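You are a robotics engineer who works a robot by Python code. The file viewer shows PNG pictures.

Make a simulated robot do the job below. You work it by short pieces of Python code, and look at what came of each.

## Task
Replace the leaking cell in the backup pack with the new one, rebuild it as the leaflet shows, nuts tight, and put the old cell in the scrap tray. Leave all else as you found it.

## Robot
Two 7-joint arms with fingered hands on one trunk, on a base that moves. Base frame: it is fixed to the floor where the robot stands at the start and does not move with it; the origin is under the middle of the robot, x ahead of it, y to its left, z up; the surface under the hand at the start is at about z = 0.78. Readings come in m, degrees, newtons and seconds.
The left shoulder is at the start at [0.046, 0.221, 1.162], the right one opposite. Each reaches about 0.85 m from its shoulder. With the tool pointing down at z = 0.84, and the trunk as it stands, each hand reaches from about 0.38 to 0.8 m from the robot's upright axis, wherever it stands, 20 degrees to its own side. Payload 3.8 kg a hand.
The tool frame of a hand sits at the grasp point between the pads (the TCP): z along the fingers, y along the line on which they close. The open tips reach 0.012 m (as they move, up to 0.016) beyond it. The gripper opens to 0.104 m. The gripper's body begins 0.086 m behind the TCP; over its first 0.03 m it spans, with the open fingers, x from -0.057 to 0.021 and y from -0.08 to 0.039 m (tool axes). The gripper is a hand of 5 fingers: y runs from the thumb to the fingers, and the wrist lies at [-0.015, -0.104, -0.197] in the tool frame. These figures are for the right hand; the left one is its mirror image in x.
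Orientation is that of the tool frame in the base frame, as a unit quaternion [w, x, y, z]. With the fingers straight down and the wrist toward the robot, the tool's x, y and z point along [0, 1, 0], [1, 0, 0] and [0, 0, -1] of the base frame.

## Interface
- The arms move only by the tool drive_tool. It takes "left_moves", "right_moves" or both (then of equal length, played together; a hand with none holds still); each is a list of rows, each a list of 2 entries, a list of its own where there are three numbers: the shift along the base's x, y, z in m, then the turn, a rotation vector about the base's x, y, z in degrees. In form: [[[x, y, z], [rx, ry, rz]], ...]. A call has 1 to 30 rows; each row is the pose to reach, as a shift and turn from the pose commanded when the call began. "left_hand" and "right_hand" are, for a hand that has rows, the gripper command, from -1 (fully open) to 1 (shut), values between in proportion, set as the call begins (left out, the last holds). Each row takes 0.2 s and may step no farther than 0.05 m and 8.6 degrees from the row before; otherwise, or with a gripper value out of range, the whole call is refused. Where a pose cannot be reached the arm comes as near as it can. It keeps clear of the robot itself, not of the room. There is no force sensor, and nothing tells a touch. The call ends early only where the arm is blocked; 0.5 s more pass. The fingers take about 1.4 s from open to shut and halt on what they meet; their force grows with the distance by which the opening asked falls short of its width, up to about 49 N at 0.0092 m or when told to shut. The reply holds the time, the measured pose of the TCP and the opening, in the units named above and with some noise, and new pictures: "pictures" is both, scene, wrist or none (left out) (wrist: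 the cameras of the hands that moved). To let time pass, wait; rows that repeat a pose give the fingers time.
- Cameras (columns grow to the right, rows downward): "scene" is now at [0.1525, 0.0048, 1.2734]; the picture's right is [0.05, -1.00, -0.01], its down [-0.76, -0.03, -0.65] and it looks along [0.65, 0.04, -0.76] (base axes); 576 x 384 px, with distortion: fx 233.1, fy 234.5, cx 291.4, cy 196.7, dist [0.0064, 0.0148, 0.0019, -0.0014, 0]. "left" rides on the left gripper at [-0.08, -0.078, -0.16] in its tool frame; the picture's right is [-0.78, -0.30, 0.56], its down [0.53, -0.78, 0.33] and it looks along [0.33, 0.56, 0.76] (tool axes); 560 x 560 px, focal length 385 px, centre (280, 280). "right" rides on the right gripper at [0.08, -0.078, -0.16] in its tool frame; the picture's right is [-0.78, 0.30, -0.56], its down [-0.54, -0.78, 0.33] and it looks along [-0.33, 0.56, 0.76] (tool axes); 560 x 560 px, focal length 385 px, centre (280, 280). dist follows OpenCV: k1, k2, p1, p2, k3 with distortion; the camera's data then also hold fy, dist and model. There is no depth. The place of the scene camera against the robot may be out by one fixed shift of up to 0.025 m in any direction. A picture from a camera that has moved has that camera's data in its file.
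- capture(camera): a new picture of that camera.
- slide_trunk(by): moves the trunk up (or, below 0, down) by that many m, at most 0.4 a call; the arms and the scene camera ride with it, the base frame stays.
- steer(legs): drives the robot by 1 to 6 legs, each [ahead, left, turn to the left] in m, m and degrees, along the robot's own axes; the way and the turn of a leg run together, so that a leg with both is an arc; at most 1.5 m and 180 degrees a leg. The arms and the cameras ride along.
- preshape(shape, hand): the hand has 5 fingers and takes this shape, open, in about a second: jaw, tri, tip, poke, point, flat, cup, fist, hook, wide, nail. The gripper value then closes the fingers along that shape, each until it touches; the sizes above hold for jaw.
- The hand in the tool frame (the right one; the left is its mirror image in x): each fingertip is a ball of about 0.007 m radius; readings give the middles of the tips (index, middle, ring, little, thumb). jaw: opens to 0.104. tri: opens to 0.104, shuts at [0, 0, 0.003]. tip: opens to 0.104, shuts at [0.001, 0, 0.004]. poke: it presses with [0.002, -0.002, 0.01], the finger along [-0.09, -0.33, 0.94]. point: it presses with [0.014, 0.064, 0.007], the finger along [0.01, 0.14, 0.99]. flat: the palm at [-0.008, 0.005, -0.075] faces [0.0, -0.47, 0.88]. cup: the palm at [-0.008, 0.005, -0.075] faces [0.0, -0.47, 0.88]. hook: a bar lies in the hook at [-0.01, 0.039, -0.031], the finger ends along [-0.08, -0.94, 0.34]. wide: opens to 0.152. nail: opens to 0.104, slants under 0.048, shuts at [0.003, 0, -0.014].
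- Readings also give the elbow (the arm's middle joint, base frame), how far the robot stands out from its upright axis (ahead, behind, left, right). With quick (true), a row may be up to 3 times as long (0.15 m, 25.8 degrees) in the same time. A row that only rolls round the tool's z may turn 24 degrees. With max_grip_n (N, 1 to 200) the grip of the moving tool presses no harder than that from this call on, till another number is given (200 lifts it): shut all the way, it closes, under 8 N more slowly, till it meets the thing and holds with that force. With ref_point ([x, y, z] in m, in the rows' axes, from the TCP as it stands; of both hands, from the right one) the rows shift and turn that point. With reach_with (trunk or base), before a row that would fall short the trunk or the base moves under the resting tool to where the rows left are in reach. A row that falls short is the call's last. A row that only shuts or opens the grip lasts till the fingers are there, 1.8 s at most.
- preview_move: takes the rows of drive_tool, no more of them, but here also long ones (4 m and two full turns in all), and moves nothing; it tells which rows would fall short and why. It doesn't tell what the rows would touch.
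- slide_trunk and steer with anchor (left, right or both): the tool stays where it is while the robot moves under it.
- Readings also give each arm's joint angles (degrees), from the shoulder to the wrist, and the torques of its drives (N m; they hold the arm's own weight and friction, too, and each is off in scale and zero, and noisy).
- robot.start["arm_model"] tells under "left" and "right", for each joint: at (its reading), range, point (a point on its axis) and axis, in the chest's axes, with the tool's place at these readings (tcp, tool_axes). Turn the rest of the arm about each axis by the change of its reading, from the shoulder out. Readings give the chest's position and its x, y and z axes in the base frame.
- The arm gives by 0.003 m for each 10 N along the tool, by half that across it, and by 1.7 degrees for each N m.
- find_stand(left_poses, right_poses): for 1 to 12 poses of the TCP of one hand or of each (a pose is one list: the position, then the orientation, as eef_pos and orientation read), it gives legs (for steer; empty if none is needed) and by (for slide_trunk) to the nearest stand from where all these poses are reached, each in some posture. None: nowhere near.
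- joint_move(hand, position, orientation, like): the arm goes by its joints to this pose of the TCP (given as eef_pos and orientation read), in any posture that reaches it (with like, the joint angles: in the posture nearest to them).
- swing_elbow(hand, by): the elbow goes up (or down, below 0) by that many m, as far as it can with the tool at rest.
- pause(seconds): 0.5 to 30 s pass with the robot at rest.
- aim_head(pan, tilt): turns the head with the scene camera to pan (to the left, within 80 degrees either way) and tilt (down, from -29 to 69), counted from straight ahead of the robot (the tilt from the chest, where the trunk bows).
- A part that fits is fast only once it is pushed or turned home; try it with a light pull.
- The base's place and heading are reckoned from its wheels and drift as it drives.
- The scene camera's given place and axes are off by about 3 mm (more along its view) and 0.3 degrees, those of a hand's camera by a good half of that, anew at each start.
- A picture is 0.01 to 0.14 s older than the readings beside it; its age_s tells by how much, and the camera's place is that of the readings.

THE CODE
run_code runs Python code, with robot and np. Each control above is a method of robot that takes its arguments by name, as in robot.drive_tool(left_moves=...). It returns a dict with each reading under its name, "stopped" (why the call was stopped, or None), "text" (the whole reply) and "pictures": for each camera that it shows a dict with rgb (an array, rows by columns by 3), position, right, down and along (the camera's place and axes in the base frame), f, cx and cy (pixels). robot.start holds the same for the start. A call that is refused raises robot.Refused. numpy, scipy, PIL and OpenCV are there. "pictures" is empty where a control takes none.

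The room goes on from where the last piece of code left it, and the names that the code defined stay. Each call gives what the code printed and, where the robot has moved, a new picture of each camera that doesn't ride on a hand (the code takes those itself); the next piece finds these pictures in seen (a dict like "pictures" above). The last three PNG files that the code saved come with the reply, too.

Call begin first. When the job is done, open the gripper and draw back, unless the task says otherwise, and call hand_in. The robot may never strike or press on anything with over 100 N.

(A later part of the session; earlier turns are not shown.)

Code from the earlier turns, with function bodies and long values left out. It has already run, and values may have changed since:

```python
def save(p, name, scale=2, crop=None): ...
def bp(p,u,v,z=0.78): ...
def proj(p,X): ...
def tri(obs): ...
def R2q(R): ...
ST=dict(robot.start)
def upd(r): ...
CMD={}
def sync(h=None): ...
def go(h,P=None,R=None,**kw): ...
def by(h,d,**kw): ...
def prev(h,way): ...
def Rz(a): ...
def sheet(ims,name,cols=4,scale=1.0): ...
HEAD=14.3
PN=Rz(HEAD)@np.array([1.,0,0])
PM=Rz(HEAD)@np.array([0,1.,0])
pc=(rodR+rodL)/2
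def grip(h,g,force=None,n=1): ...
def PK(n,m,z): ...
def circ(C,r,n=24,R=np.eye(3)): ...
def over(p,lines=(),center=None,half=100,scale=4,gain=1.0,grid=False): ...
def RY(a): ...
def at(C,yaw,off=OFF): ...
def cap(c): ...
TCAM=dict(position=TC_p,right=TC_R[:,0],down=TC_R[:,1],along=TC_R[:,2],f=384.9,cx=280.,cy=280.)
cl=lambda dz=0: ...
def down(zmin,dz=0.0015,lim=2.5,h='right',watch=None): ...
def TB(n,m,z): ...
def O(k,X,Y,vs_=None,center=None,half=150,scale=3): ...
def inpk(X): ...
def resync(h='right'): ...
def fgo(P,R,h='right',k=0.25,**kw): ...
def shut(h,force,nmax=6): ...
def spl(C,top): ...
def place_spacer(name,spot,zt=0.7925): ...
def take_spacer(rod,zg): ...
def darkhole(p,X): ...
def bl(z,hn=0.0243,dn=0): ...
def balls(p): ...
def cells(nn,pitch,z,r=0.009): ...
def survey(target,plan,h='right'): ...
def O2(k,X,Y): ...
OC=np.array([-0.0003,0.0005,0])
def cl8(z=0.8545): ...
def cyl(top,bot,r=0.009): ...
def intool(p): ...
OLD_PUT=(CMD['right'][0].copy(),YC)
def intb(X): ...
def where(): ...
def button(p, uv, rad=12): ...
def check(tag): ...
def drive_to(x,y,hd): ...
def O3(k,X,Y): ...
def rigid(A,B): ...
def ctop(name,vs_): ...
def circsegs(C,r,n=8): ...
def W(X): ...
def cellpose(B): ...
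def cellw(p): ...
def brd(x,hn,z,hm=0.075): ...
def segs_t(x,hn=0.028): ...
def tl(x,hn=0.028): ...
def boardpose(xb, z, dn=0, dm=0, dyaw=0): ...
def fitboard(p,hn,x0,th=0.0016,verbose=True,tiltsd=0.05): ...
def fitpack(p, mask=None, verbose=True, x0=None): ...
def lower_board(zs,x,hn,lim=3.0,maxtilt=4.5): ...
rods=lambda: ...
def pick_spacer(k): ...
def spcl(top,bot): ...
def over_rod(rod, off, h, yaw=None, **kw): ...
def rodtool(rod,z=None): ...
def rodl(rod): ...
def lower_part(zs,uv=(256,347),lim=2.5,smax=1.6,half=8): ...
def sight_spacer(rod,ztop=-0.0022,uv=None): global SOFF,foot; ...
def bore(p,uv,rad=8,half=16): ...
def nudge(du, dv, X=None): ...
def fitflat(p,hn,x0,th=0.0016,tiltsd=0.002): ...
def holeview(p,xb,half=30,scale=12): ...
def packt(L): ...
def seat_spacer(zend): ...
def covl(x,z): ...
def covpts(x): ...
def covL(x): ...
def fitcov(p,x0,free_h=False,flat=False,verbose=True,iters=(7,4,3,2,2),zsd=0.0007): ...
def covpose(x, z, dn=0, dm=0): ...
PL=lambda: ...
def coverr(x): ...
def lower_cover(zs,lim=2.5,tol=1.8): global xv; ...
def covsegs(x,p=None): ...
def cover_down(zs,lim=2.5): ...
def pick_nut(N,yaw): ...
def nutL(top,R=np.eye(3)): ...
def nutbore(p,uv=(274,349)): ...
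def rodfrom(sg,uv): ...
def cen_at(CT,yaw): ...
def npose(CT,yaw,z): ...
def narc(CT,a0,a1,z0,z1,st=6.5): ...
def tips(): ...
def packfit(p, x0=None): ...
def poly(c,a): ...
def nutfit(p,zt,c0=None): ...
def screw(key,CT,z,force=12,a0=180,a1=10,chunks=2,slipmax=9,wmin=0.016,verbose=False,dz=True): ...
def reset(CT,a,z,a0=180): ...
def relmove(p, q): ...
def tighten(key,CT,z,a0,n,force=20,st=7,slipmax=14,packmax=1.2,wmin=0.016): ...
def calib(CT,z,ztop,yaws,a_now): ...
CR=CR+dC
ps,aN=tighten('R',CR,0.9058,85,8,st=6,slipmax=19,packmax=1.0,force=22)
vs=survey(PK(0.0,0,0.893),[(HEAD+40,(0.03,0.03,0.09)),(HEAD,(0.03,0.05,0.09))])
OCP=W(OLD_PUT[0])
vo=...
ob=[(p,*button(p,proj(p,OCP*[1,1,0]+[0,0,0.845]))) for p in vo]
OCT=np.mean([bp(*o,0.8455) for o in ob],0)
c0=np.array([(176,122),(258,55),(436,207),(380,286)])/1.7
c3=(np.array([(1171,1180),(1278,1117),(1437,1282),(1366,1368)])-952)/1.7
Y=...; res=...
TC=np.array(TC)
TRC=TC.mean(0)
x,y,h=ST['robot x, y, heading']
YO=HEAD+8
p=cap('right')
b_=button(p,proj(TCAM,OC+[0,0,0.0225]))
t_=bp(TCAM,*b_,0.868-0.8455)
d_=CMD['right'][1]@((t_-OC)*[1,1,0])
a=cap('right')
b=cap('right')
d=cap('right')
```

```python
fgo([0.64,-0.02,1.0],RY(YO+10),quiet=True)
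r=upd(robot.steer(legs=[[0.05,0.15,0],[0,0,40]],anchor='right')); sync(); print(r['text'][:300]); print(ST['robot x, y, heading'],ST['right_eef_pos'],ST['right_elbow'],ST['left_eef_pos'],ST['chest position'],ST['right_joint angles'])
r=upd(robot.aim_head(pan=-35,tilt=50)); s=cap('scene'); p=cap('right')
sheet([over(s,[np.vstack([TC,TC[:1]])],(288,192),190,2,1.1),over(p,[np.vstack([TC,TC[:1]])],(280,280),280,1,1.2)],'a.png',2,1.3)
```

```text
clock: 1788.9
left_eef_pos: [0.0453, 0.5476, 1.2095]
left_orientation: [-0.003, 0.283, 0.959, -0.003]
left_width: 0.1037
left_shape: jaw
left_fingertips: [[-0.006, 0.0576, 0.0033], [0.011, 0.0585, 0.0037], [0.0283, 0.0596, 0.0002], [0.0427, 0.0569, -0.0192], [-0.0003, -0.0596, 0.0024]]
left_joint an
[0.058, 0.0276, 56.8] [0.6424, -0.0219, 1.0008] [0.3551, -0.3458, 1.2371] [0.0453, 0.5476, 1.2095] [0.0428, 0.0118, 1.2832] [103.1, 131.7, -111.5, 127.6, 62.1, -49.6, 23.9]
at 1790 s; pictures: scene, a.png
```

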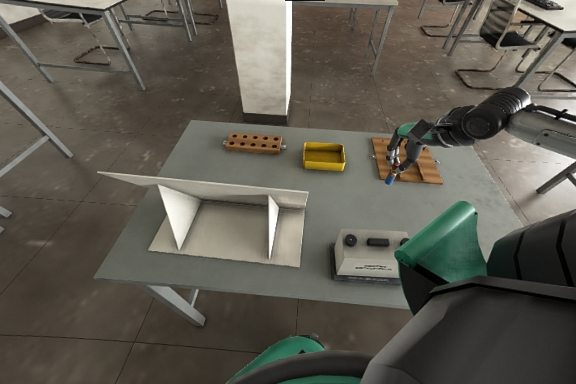

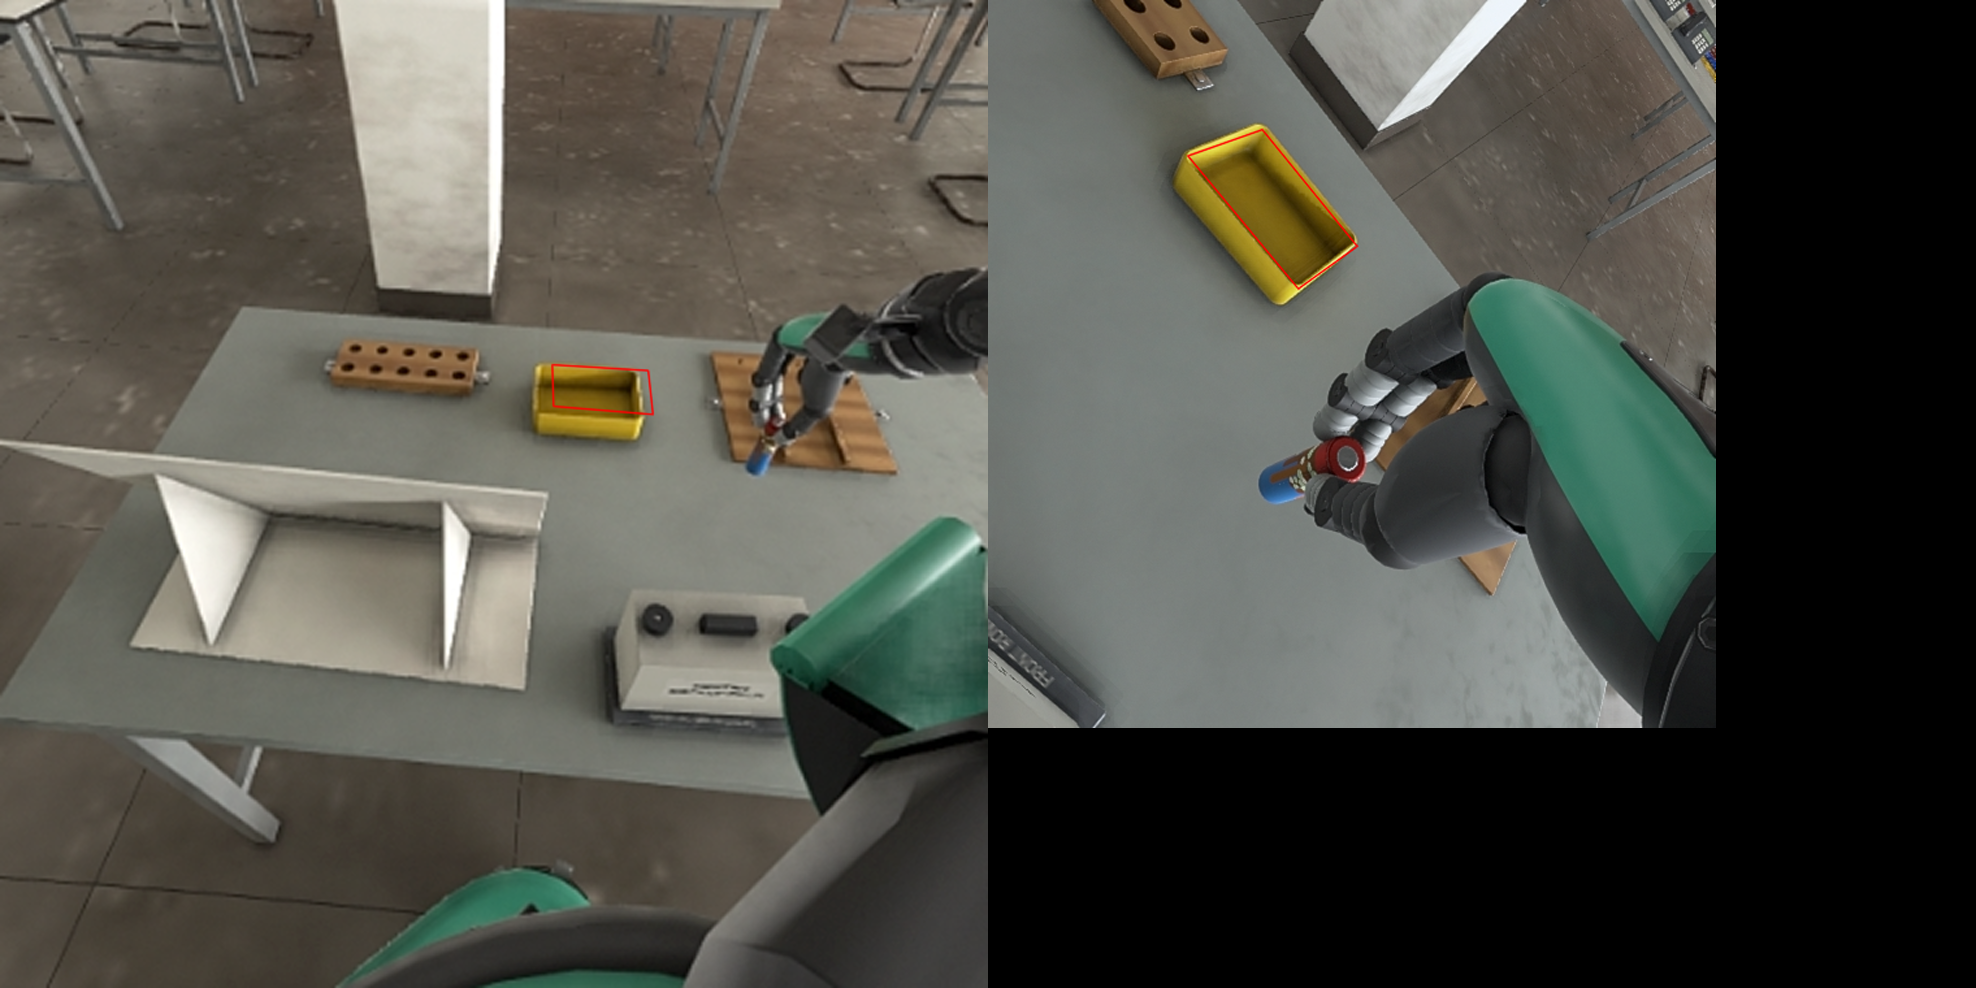

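```python
TP=TRC*[1,1,0]-0.006*PN
YT=38
r=prev('right',[(TP+[0,0,0.95],RY(YT)),(TP+[0,0,0.84],RY(YT))])
fgo(TP+[0,0,0.95],RY(YT),step=0.025); p=cap('right')
bt=button(p,(278,352)); top=bp(TCAM,*bt,-0.0045); print(bt,top)
sheet([over(p,[np.vstack([TC,TC[:1]]),circ(TP+[0,0,0.783],0.009)],(220,350),160,3,1.3,True),over(intool(p),cyl(top,top+[0,0,0.065]),(250,360),60,8,1.4,True)],'a.png',2)
```

```text
every row is in reach
right fingertips at the last pose, as now bent (base frame): [[0.822, 0.199, 0.836], [0.832, 0.187, 0.836], [0.83, 0.164, 0.904], [0.836, 0.154, 0.909], [0.806, 0.177, 0.836]]
right at [0.8171 0.1864 0.9495] err [-1.0671  1.4338 -0.5   ] aerr [-0.2 -0.1 -0.1] w 0.0094 q [96.2, 69.2, -121.3, 68.8, 83.8, -31.0, 28.2]
[278.4667 351.919 ] [-0.0008  0.0002 -0.0045]
at 1793 s; pictures: scene, a.png
```

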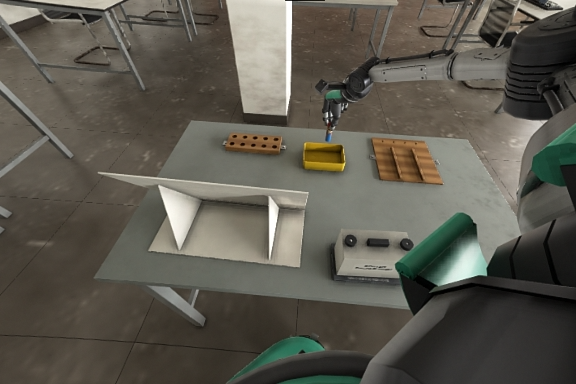

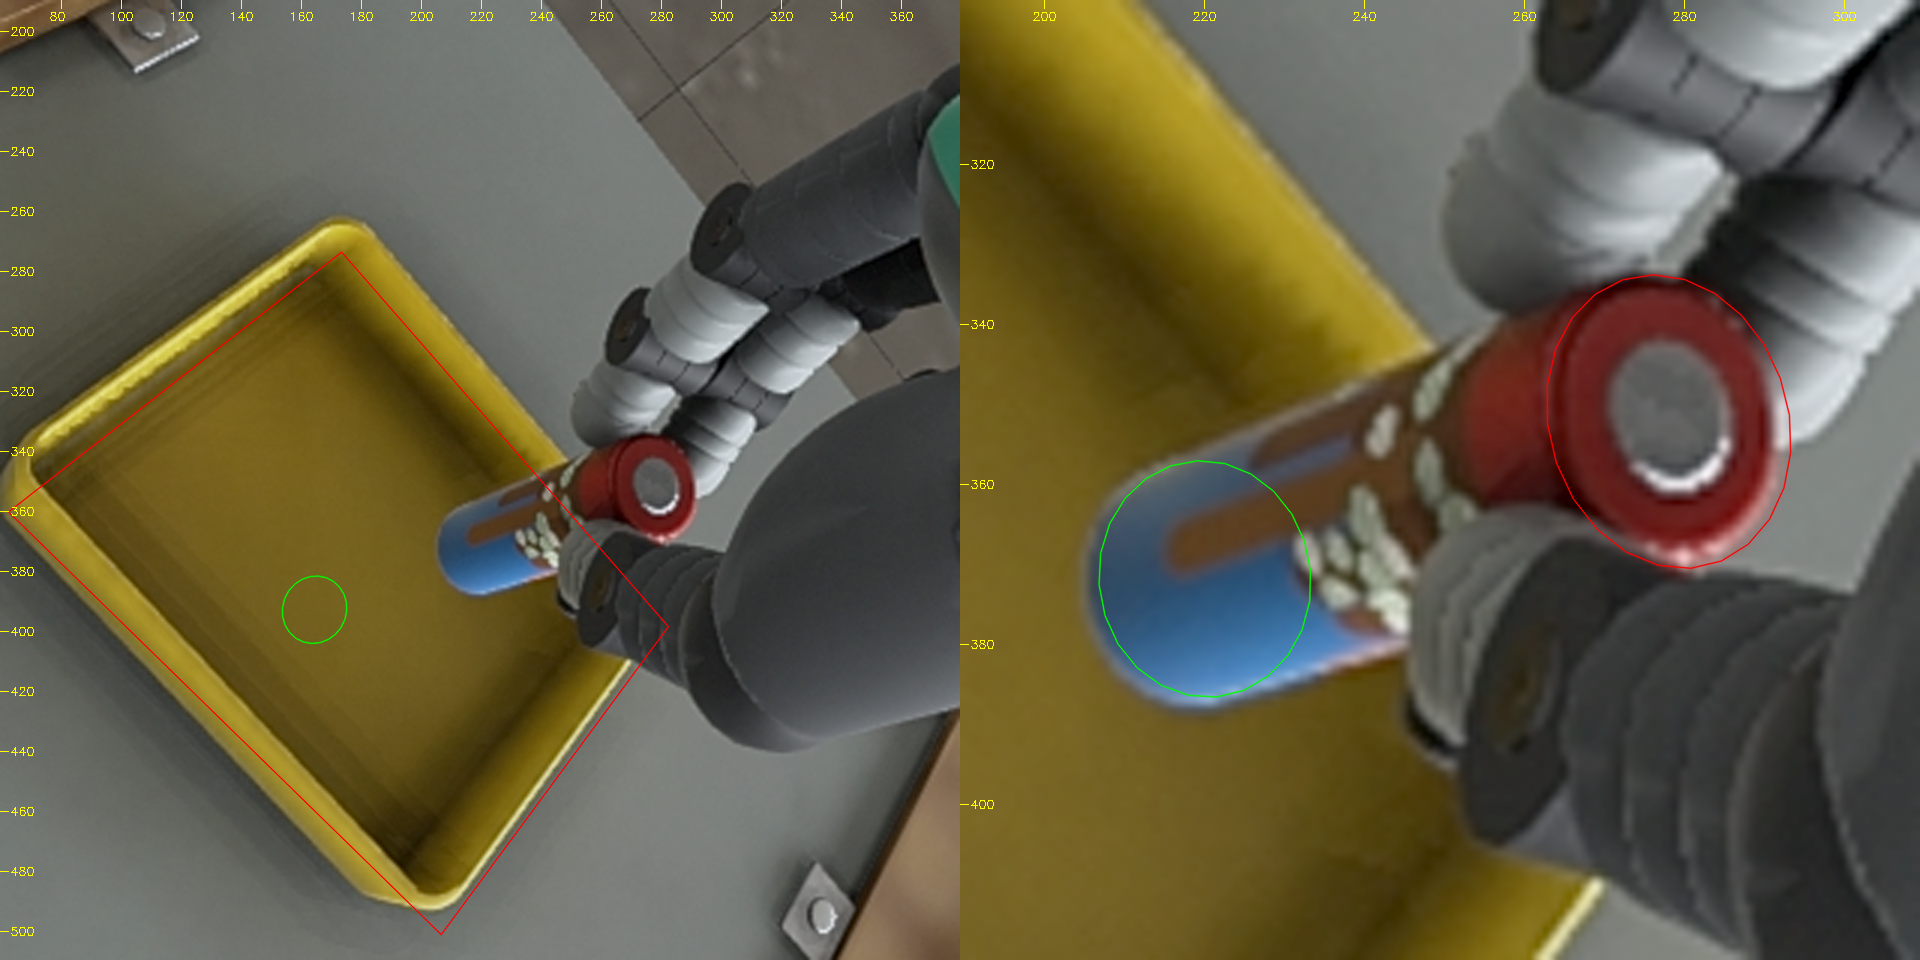

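```python
TP=TP+0.006*PM
fgo(TP+[0,0,0.885],RY(YT),step=0.02,quiet=True); fgo(TP+[0,0,0.852],RY(YT),step=0.01)
wt=[]; hit=down(0.8405,dz=0.0012,lim=2.0,watch=wt); print(hit)
by('right',[0,0,0.0006],quiet=True)
grip('right',0.62,force=7,n=2); grip('right',0.3,n=3); b=cap('right')
by('right',[0,0,0.03],step=0.008,quiet=True); by('right',[0,0,0.07],step=0.02,quiet=True); d=cap('right')
sheet([over(x,[],(230,360),110,3,1.3,True) for x in (wt[-1],b,d)],'a.png',3)
```

```text
right at [0.8179 0.1918 0.8531] err [1.63   1.1416 1.1   ] aerr [-0.2 -0.1 -0.1] w 0.0094 q [81.0, 59.0, -121.6, 55.2, 92.3, -18.4, 25.8]
  z 0.8511 meas 0.8527 F [-0.7 -0.3  1.1]
  z 0.8499 meas 0.8507 F [-1.  -0.4  1.6]
  z 0.8487 meas 0.8491 F [-0.9 -0.4  1.3]
  z 0.8475 meas 0.8475 F [-0.3 -0.3  0.5]
  z 0.8463 meas 0.8471 F [-0.6 -0.4  0.8]
  z 0.8451 meas 0.8464 F [-1.2 -0.8  0.4]
  z 0.8439 meas 0.8459 F [ 1.   0.4 -4.9]
True
at 1806 s; pictures: scene, a.png
```

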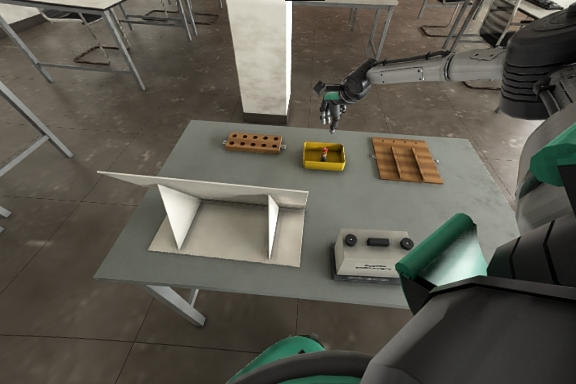

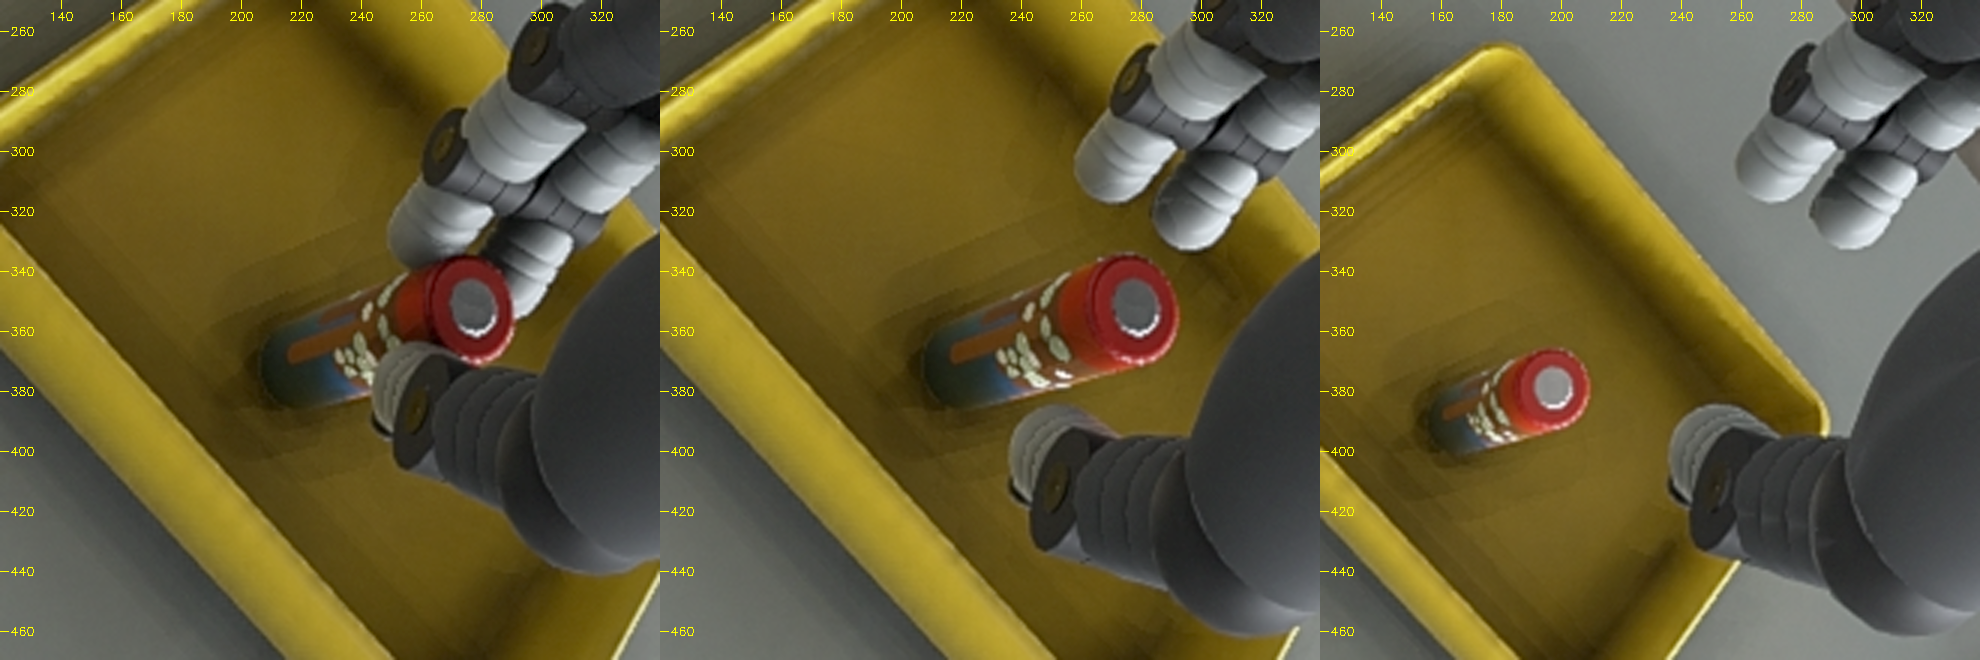

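```python
fgo([0.78,0.14,1.02],RY(YT),quiet=True); fgo([0.64,-0.03,1.06],RY(YT),quiet=True); grip('right',-1,n=1)
r=upd(robot.steer(legs=[[0,0,-40],[-0.05,-0.15,0]],anchor='right')); sync(); print(ST['robot x, y, heading'],ST['right_eef_pos'])
upd(robot.aim_head(pan=0,tilt=50)); resync()
vf=survey(PK(0.0,0,0.893),[(HEAD+10,(0.04,0.09,0.13))])
fgo([0.50,-0.33,1.10],RY(HEAD),quiet=True)
upd(robot.pause(seconds=2)); s=cap('scene')
sheet([over(s,[],(288,205),150,3,1.1),over(vf[0],[],(200,230),200,2,1.3)],'a.png',2)
save(robot.start['pictures']['scene'],'b.png',2); print(ST['right_width'],ST['left_width'],ST['right_eef_pos'],ST['left_eef_pos'])
```

```text
[0.0495, -0.1267, 17.2] [0.6389, -0.0342, 1.0608]
resync [ 0.8  -0.58  0.22] [-0.0502 -0.103   0.1234]
clock: 1828.2
left_eef_pos: [0.3741, 0.2759, 1.2104]
left_orientation: [-0.004, 0.595, 0.804, -0.002]
left_width: 0.1037
left_shape: jaw
left_fingertips: [[-0.006, 0.0576, 0.0033], [0.011, 0.0585, 0.0037], [0.0283, 0.0596, 0.0002], [0.0427, 0.0569, -0.0192], [-0.0003, -0.0596, 0.0024]]
left_joint angles: [46.8, 63.1, -12.8, 124.6, 65.6, -102.3, 37.0]
left_joint torques: [6.59, 2.54, 3.24, 1.55, -0.54, 0.52, 0.26]
left_elbow: [0.0439, 0.3679, 1.1991]
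right_eef_pos: [0.4361, -0.1528, 1.0385]
right_orientation: [-0.003, 0.525, 0.851, -0.003]
right_width: 0.1031
right_shape: tri
right_fingertips: [[0.0086, 0.0566, 0.0025], [-0.0087, 0.0583, 0.0037], [-0.0242, -0.0069, -0.0551], [-0.0357, -0.0093, -0.0621], [0.0006, -0.0586, 0.0013]]
right_joint angles: [110.8, 64.6, -118.2, 144.0, 48.7, -66.6, 80.2]
right_joint torques: [9.71, -2.9, 7.1, 0.32, -0.54, -0.01, 0.05]
right_elbow: [0.348, -0.5322, 1.3117]
right hand out of reach, approached as far as the arm can: row 2 (row 2: joint 4 at its end (1 is at the shoulder); short by 0.01 m and 0.0 degrees)
right joints allow a turn about the tool's z of: [90.0, -240.0]
trunk travel left (down, up): [-0.351, 0.105]
robot x, y, heading: [0.0494, -0.1266, 17.2]
stands out: [0.503, 0.347, 0.558, 0.538]
chest position: [0.0323, -0.134, 1.2767]
chest axes: [[0.9561, 0.2911, -0.0331], [-0.2912, 0.9566, -0.0004], [0.0316, 0.01, 0.9995]]
head pan, tilt: [0.0, 49.9]
Traceback (most recent call last):
  File "code176", line 5, in <module>
    fgo([0.50,-0.33,1.10],RY(HEAD),quiet=True)
    ~~~^^^^^^^^^^^^^^^^^^^^^^^^^^^^^^^^^^^^^^^
  File "code48", line 15, in fgo
    print(r['text']); raise RuntimeError('off the intended pose')
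                      ^^^^^^^^^^^^^^^^^^^^^^^^^^^^^^^^^^^^^^^^^^^
RuntimeError: off the intended pose
at 1828 s; pictures: scene
```

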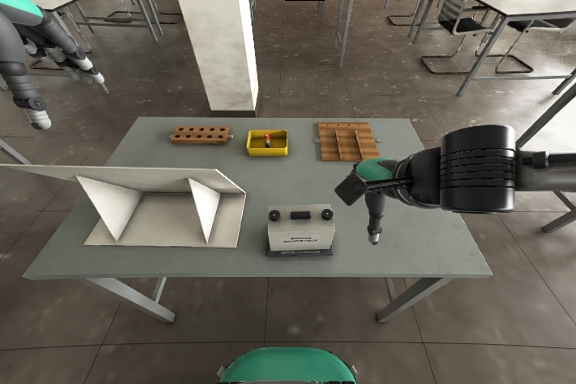

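```python
sync(); go('right',[0.55,-0.17,1.04],RY(HEAD+5),quiet=True); go('right',[0.62,-0.36,1.06],RY(HEAD))
upd(robot.pause(seconds=2)); s=cap('scene')
sheet([over(s,[],(288,205),110,4,1.1),over(vf[0],[],(200,230),220,2,1.3)],'a.png',2)
save(robot.start['pictures']['scene'],'b.png',2); print(ST['right_width'],ST['left_width'],ST['right_eef_pos'],ST['left_eef_pos'])
```

```text
right at [ 0.6179 -0.3591  1.0587] err [-2.1  0.9 -1.3] aerr [ 0.2 -0.5  0.1] w 0.1031 q [111.7, 87.6, -114.4, 112.1, 71.7, -51.6, 29.5]
0.1031 0.1037 [0.6178, -0.3588, 1.0587] [0.3739, 0.2755, 1.2107]
at 1834 s; pictures: scene, a.png, b.png
```

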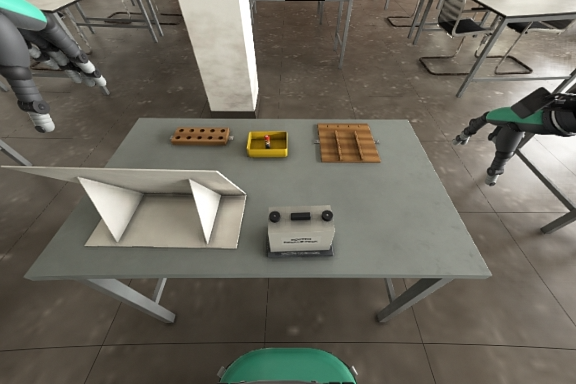

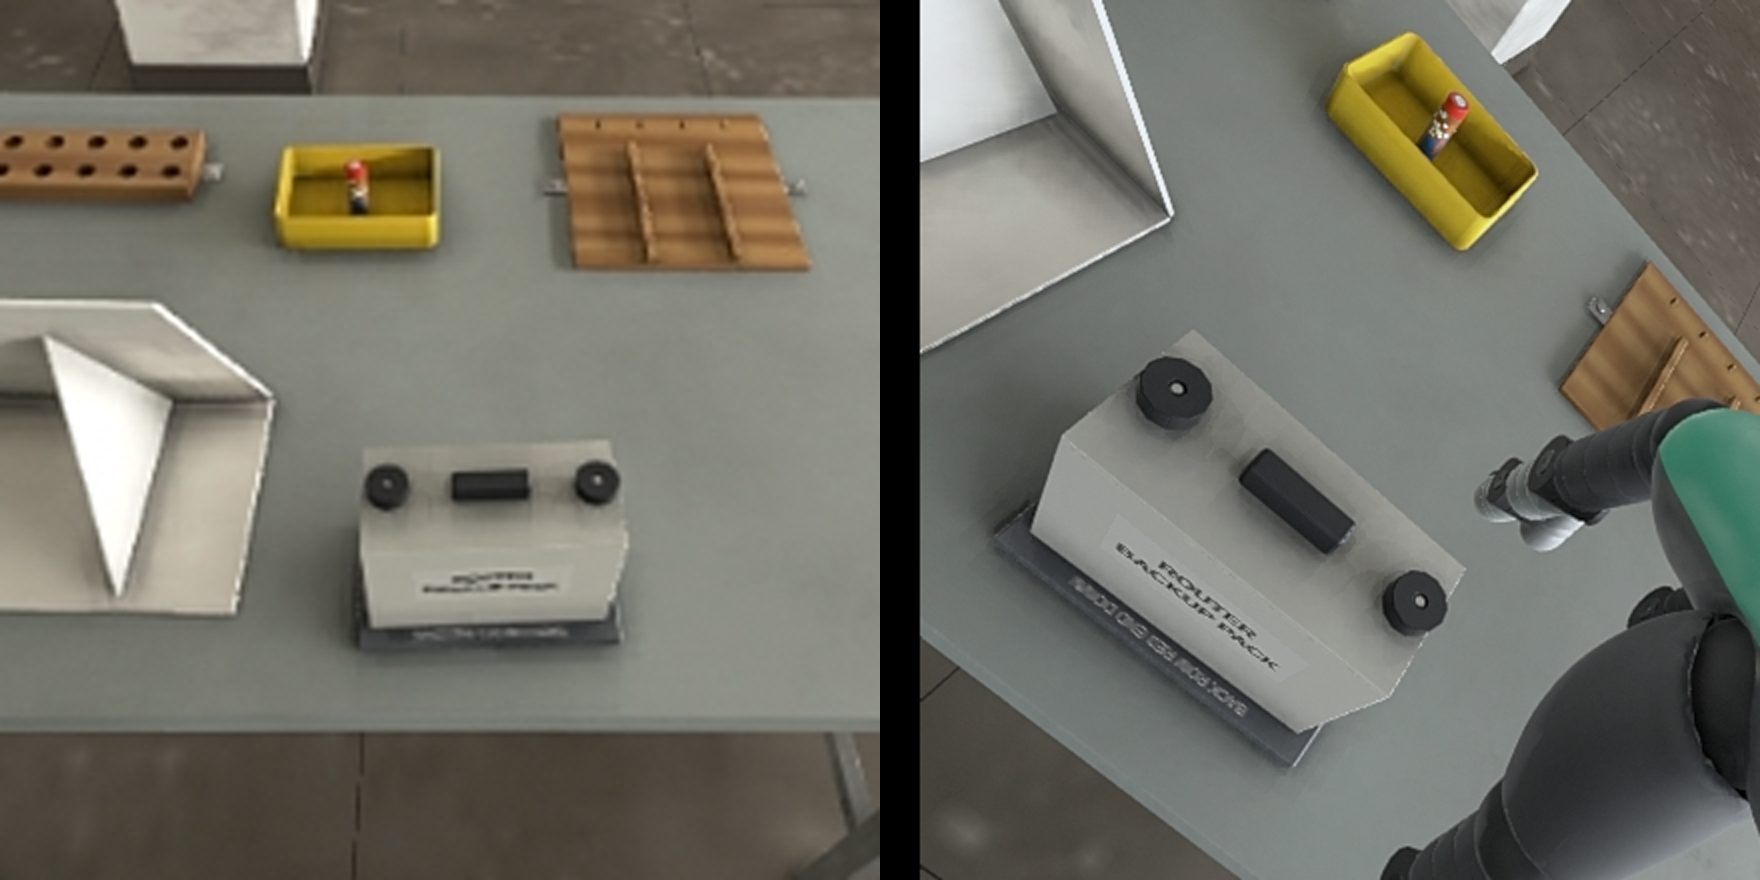

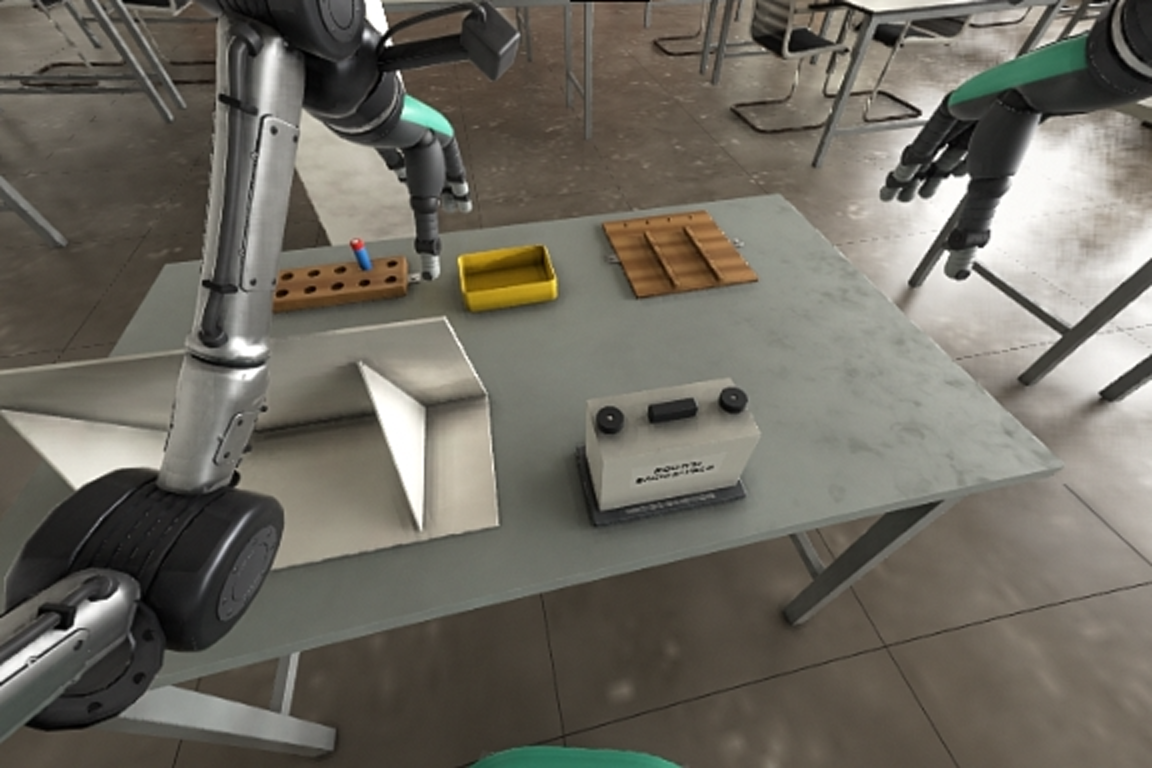

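Request:
hand_in()

```text
Handed in.
```

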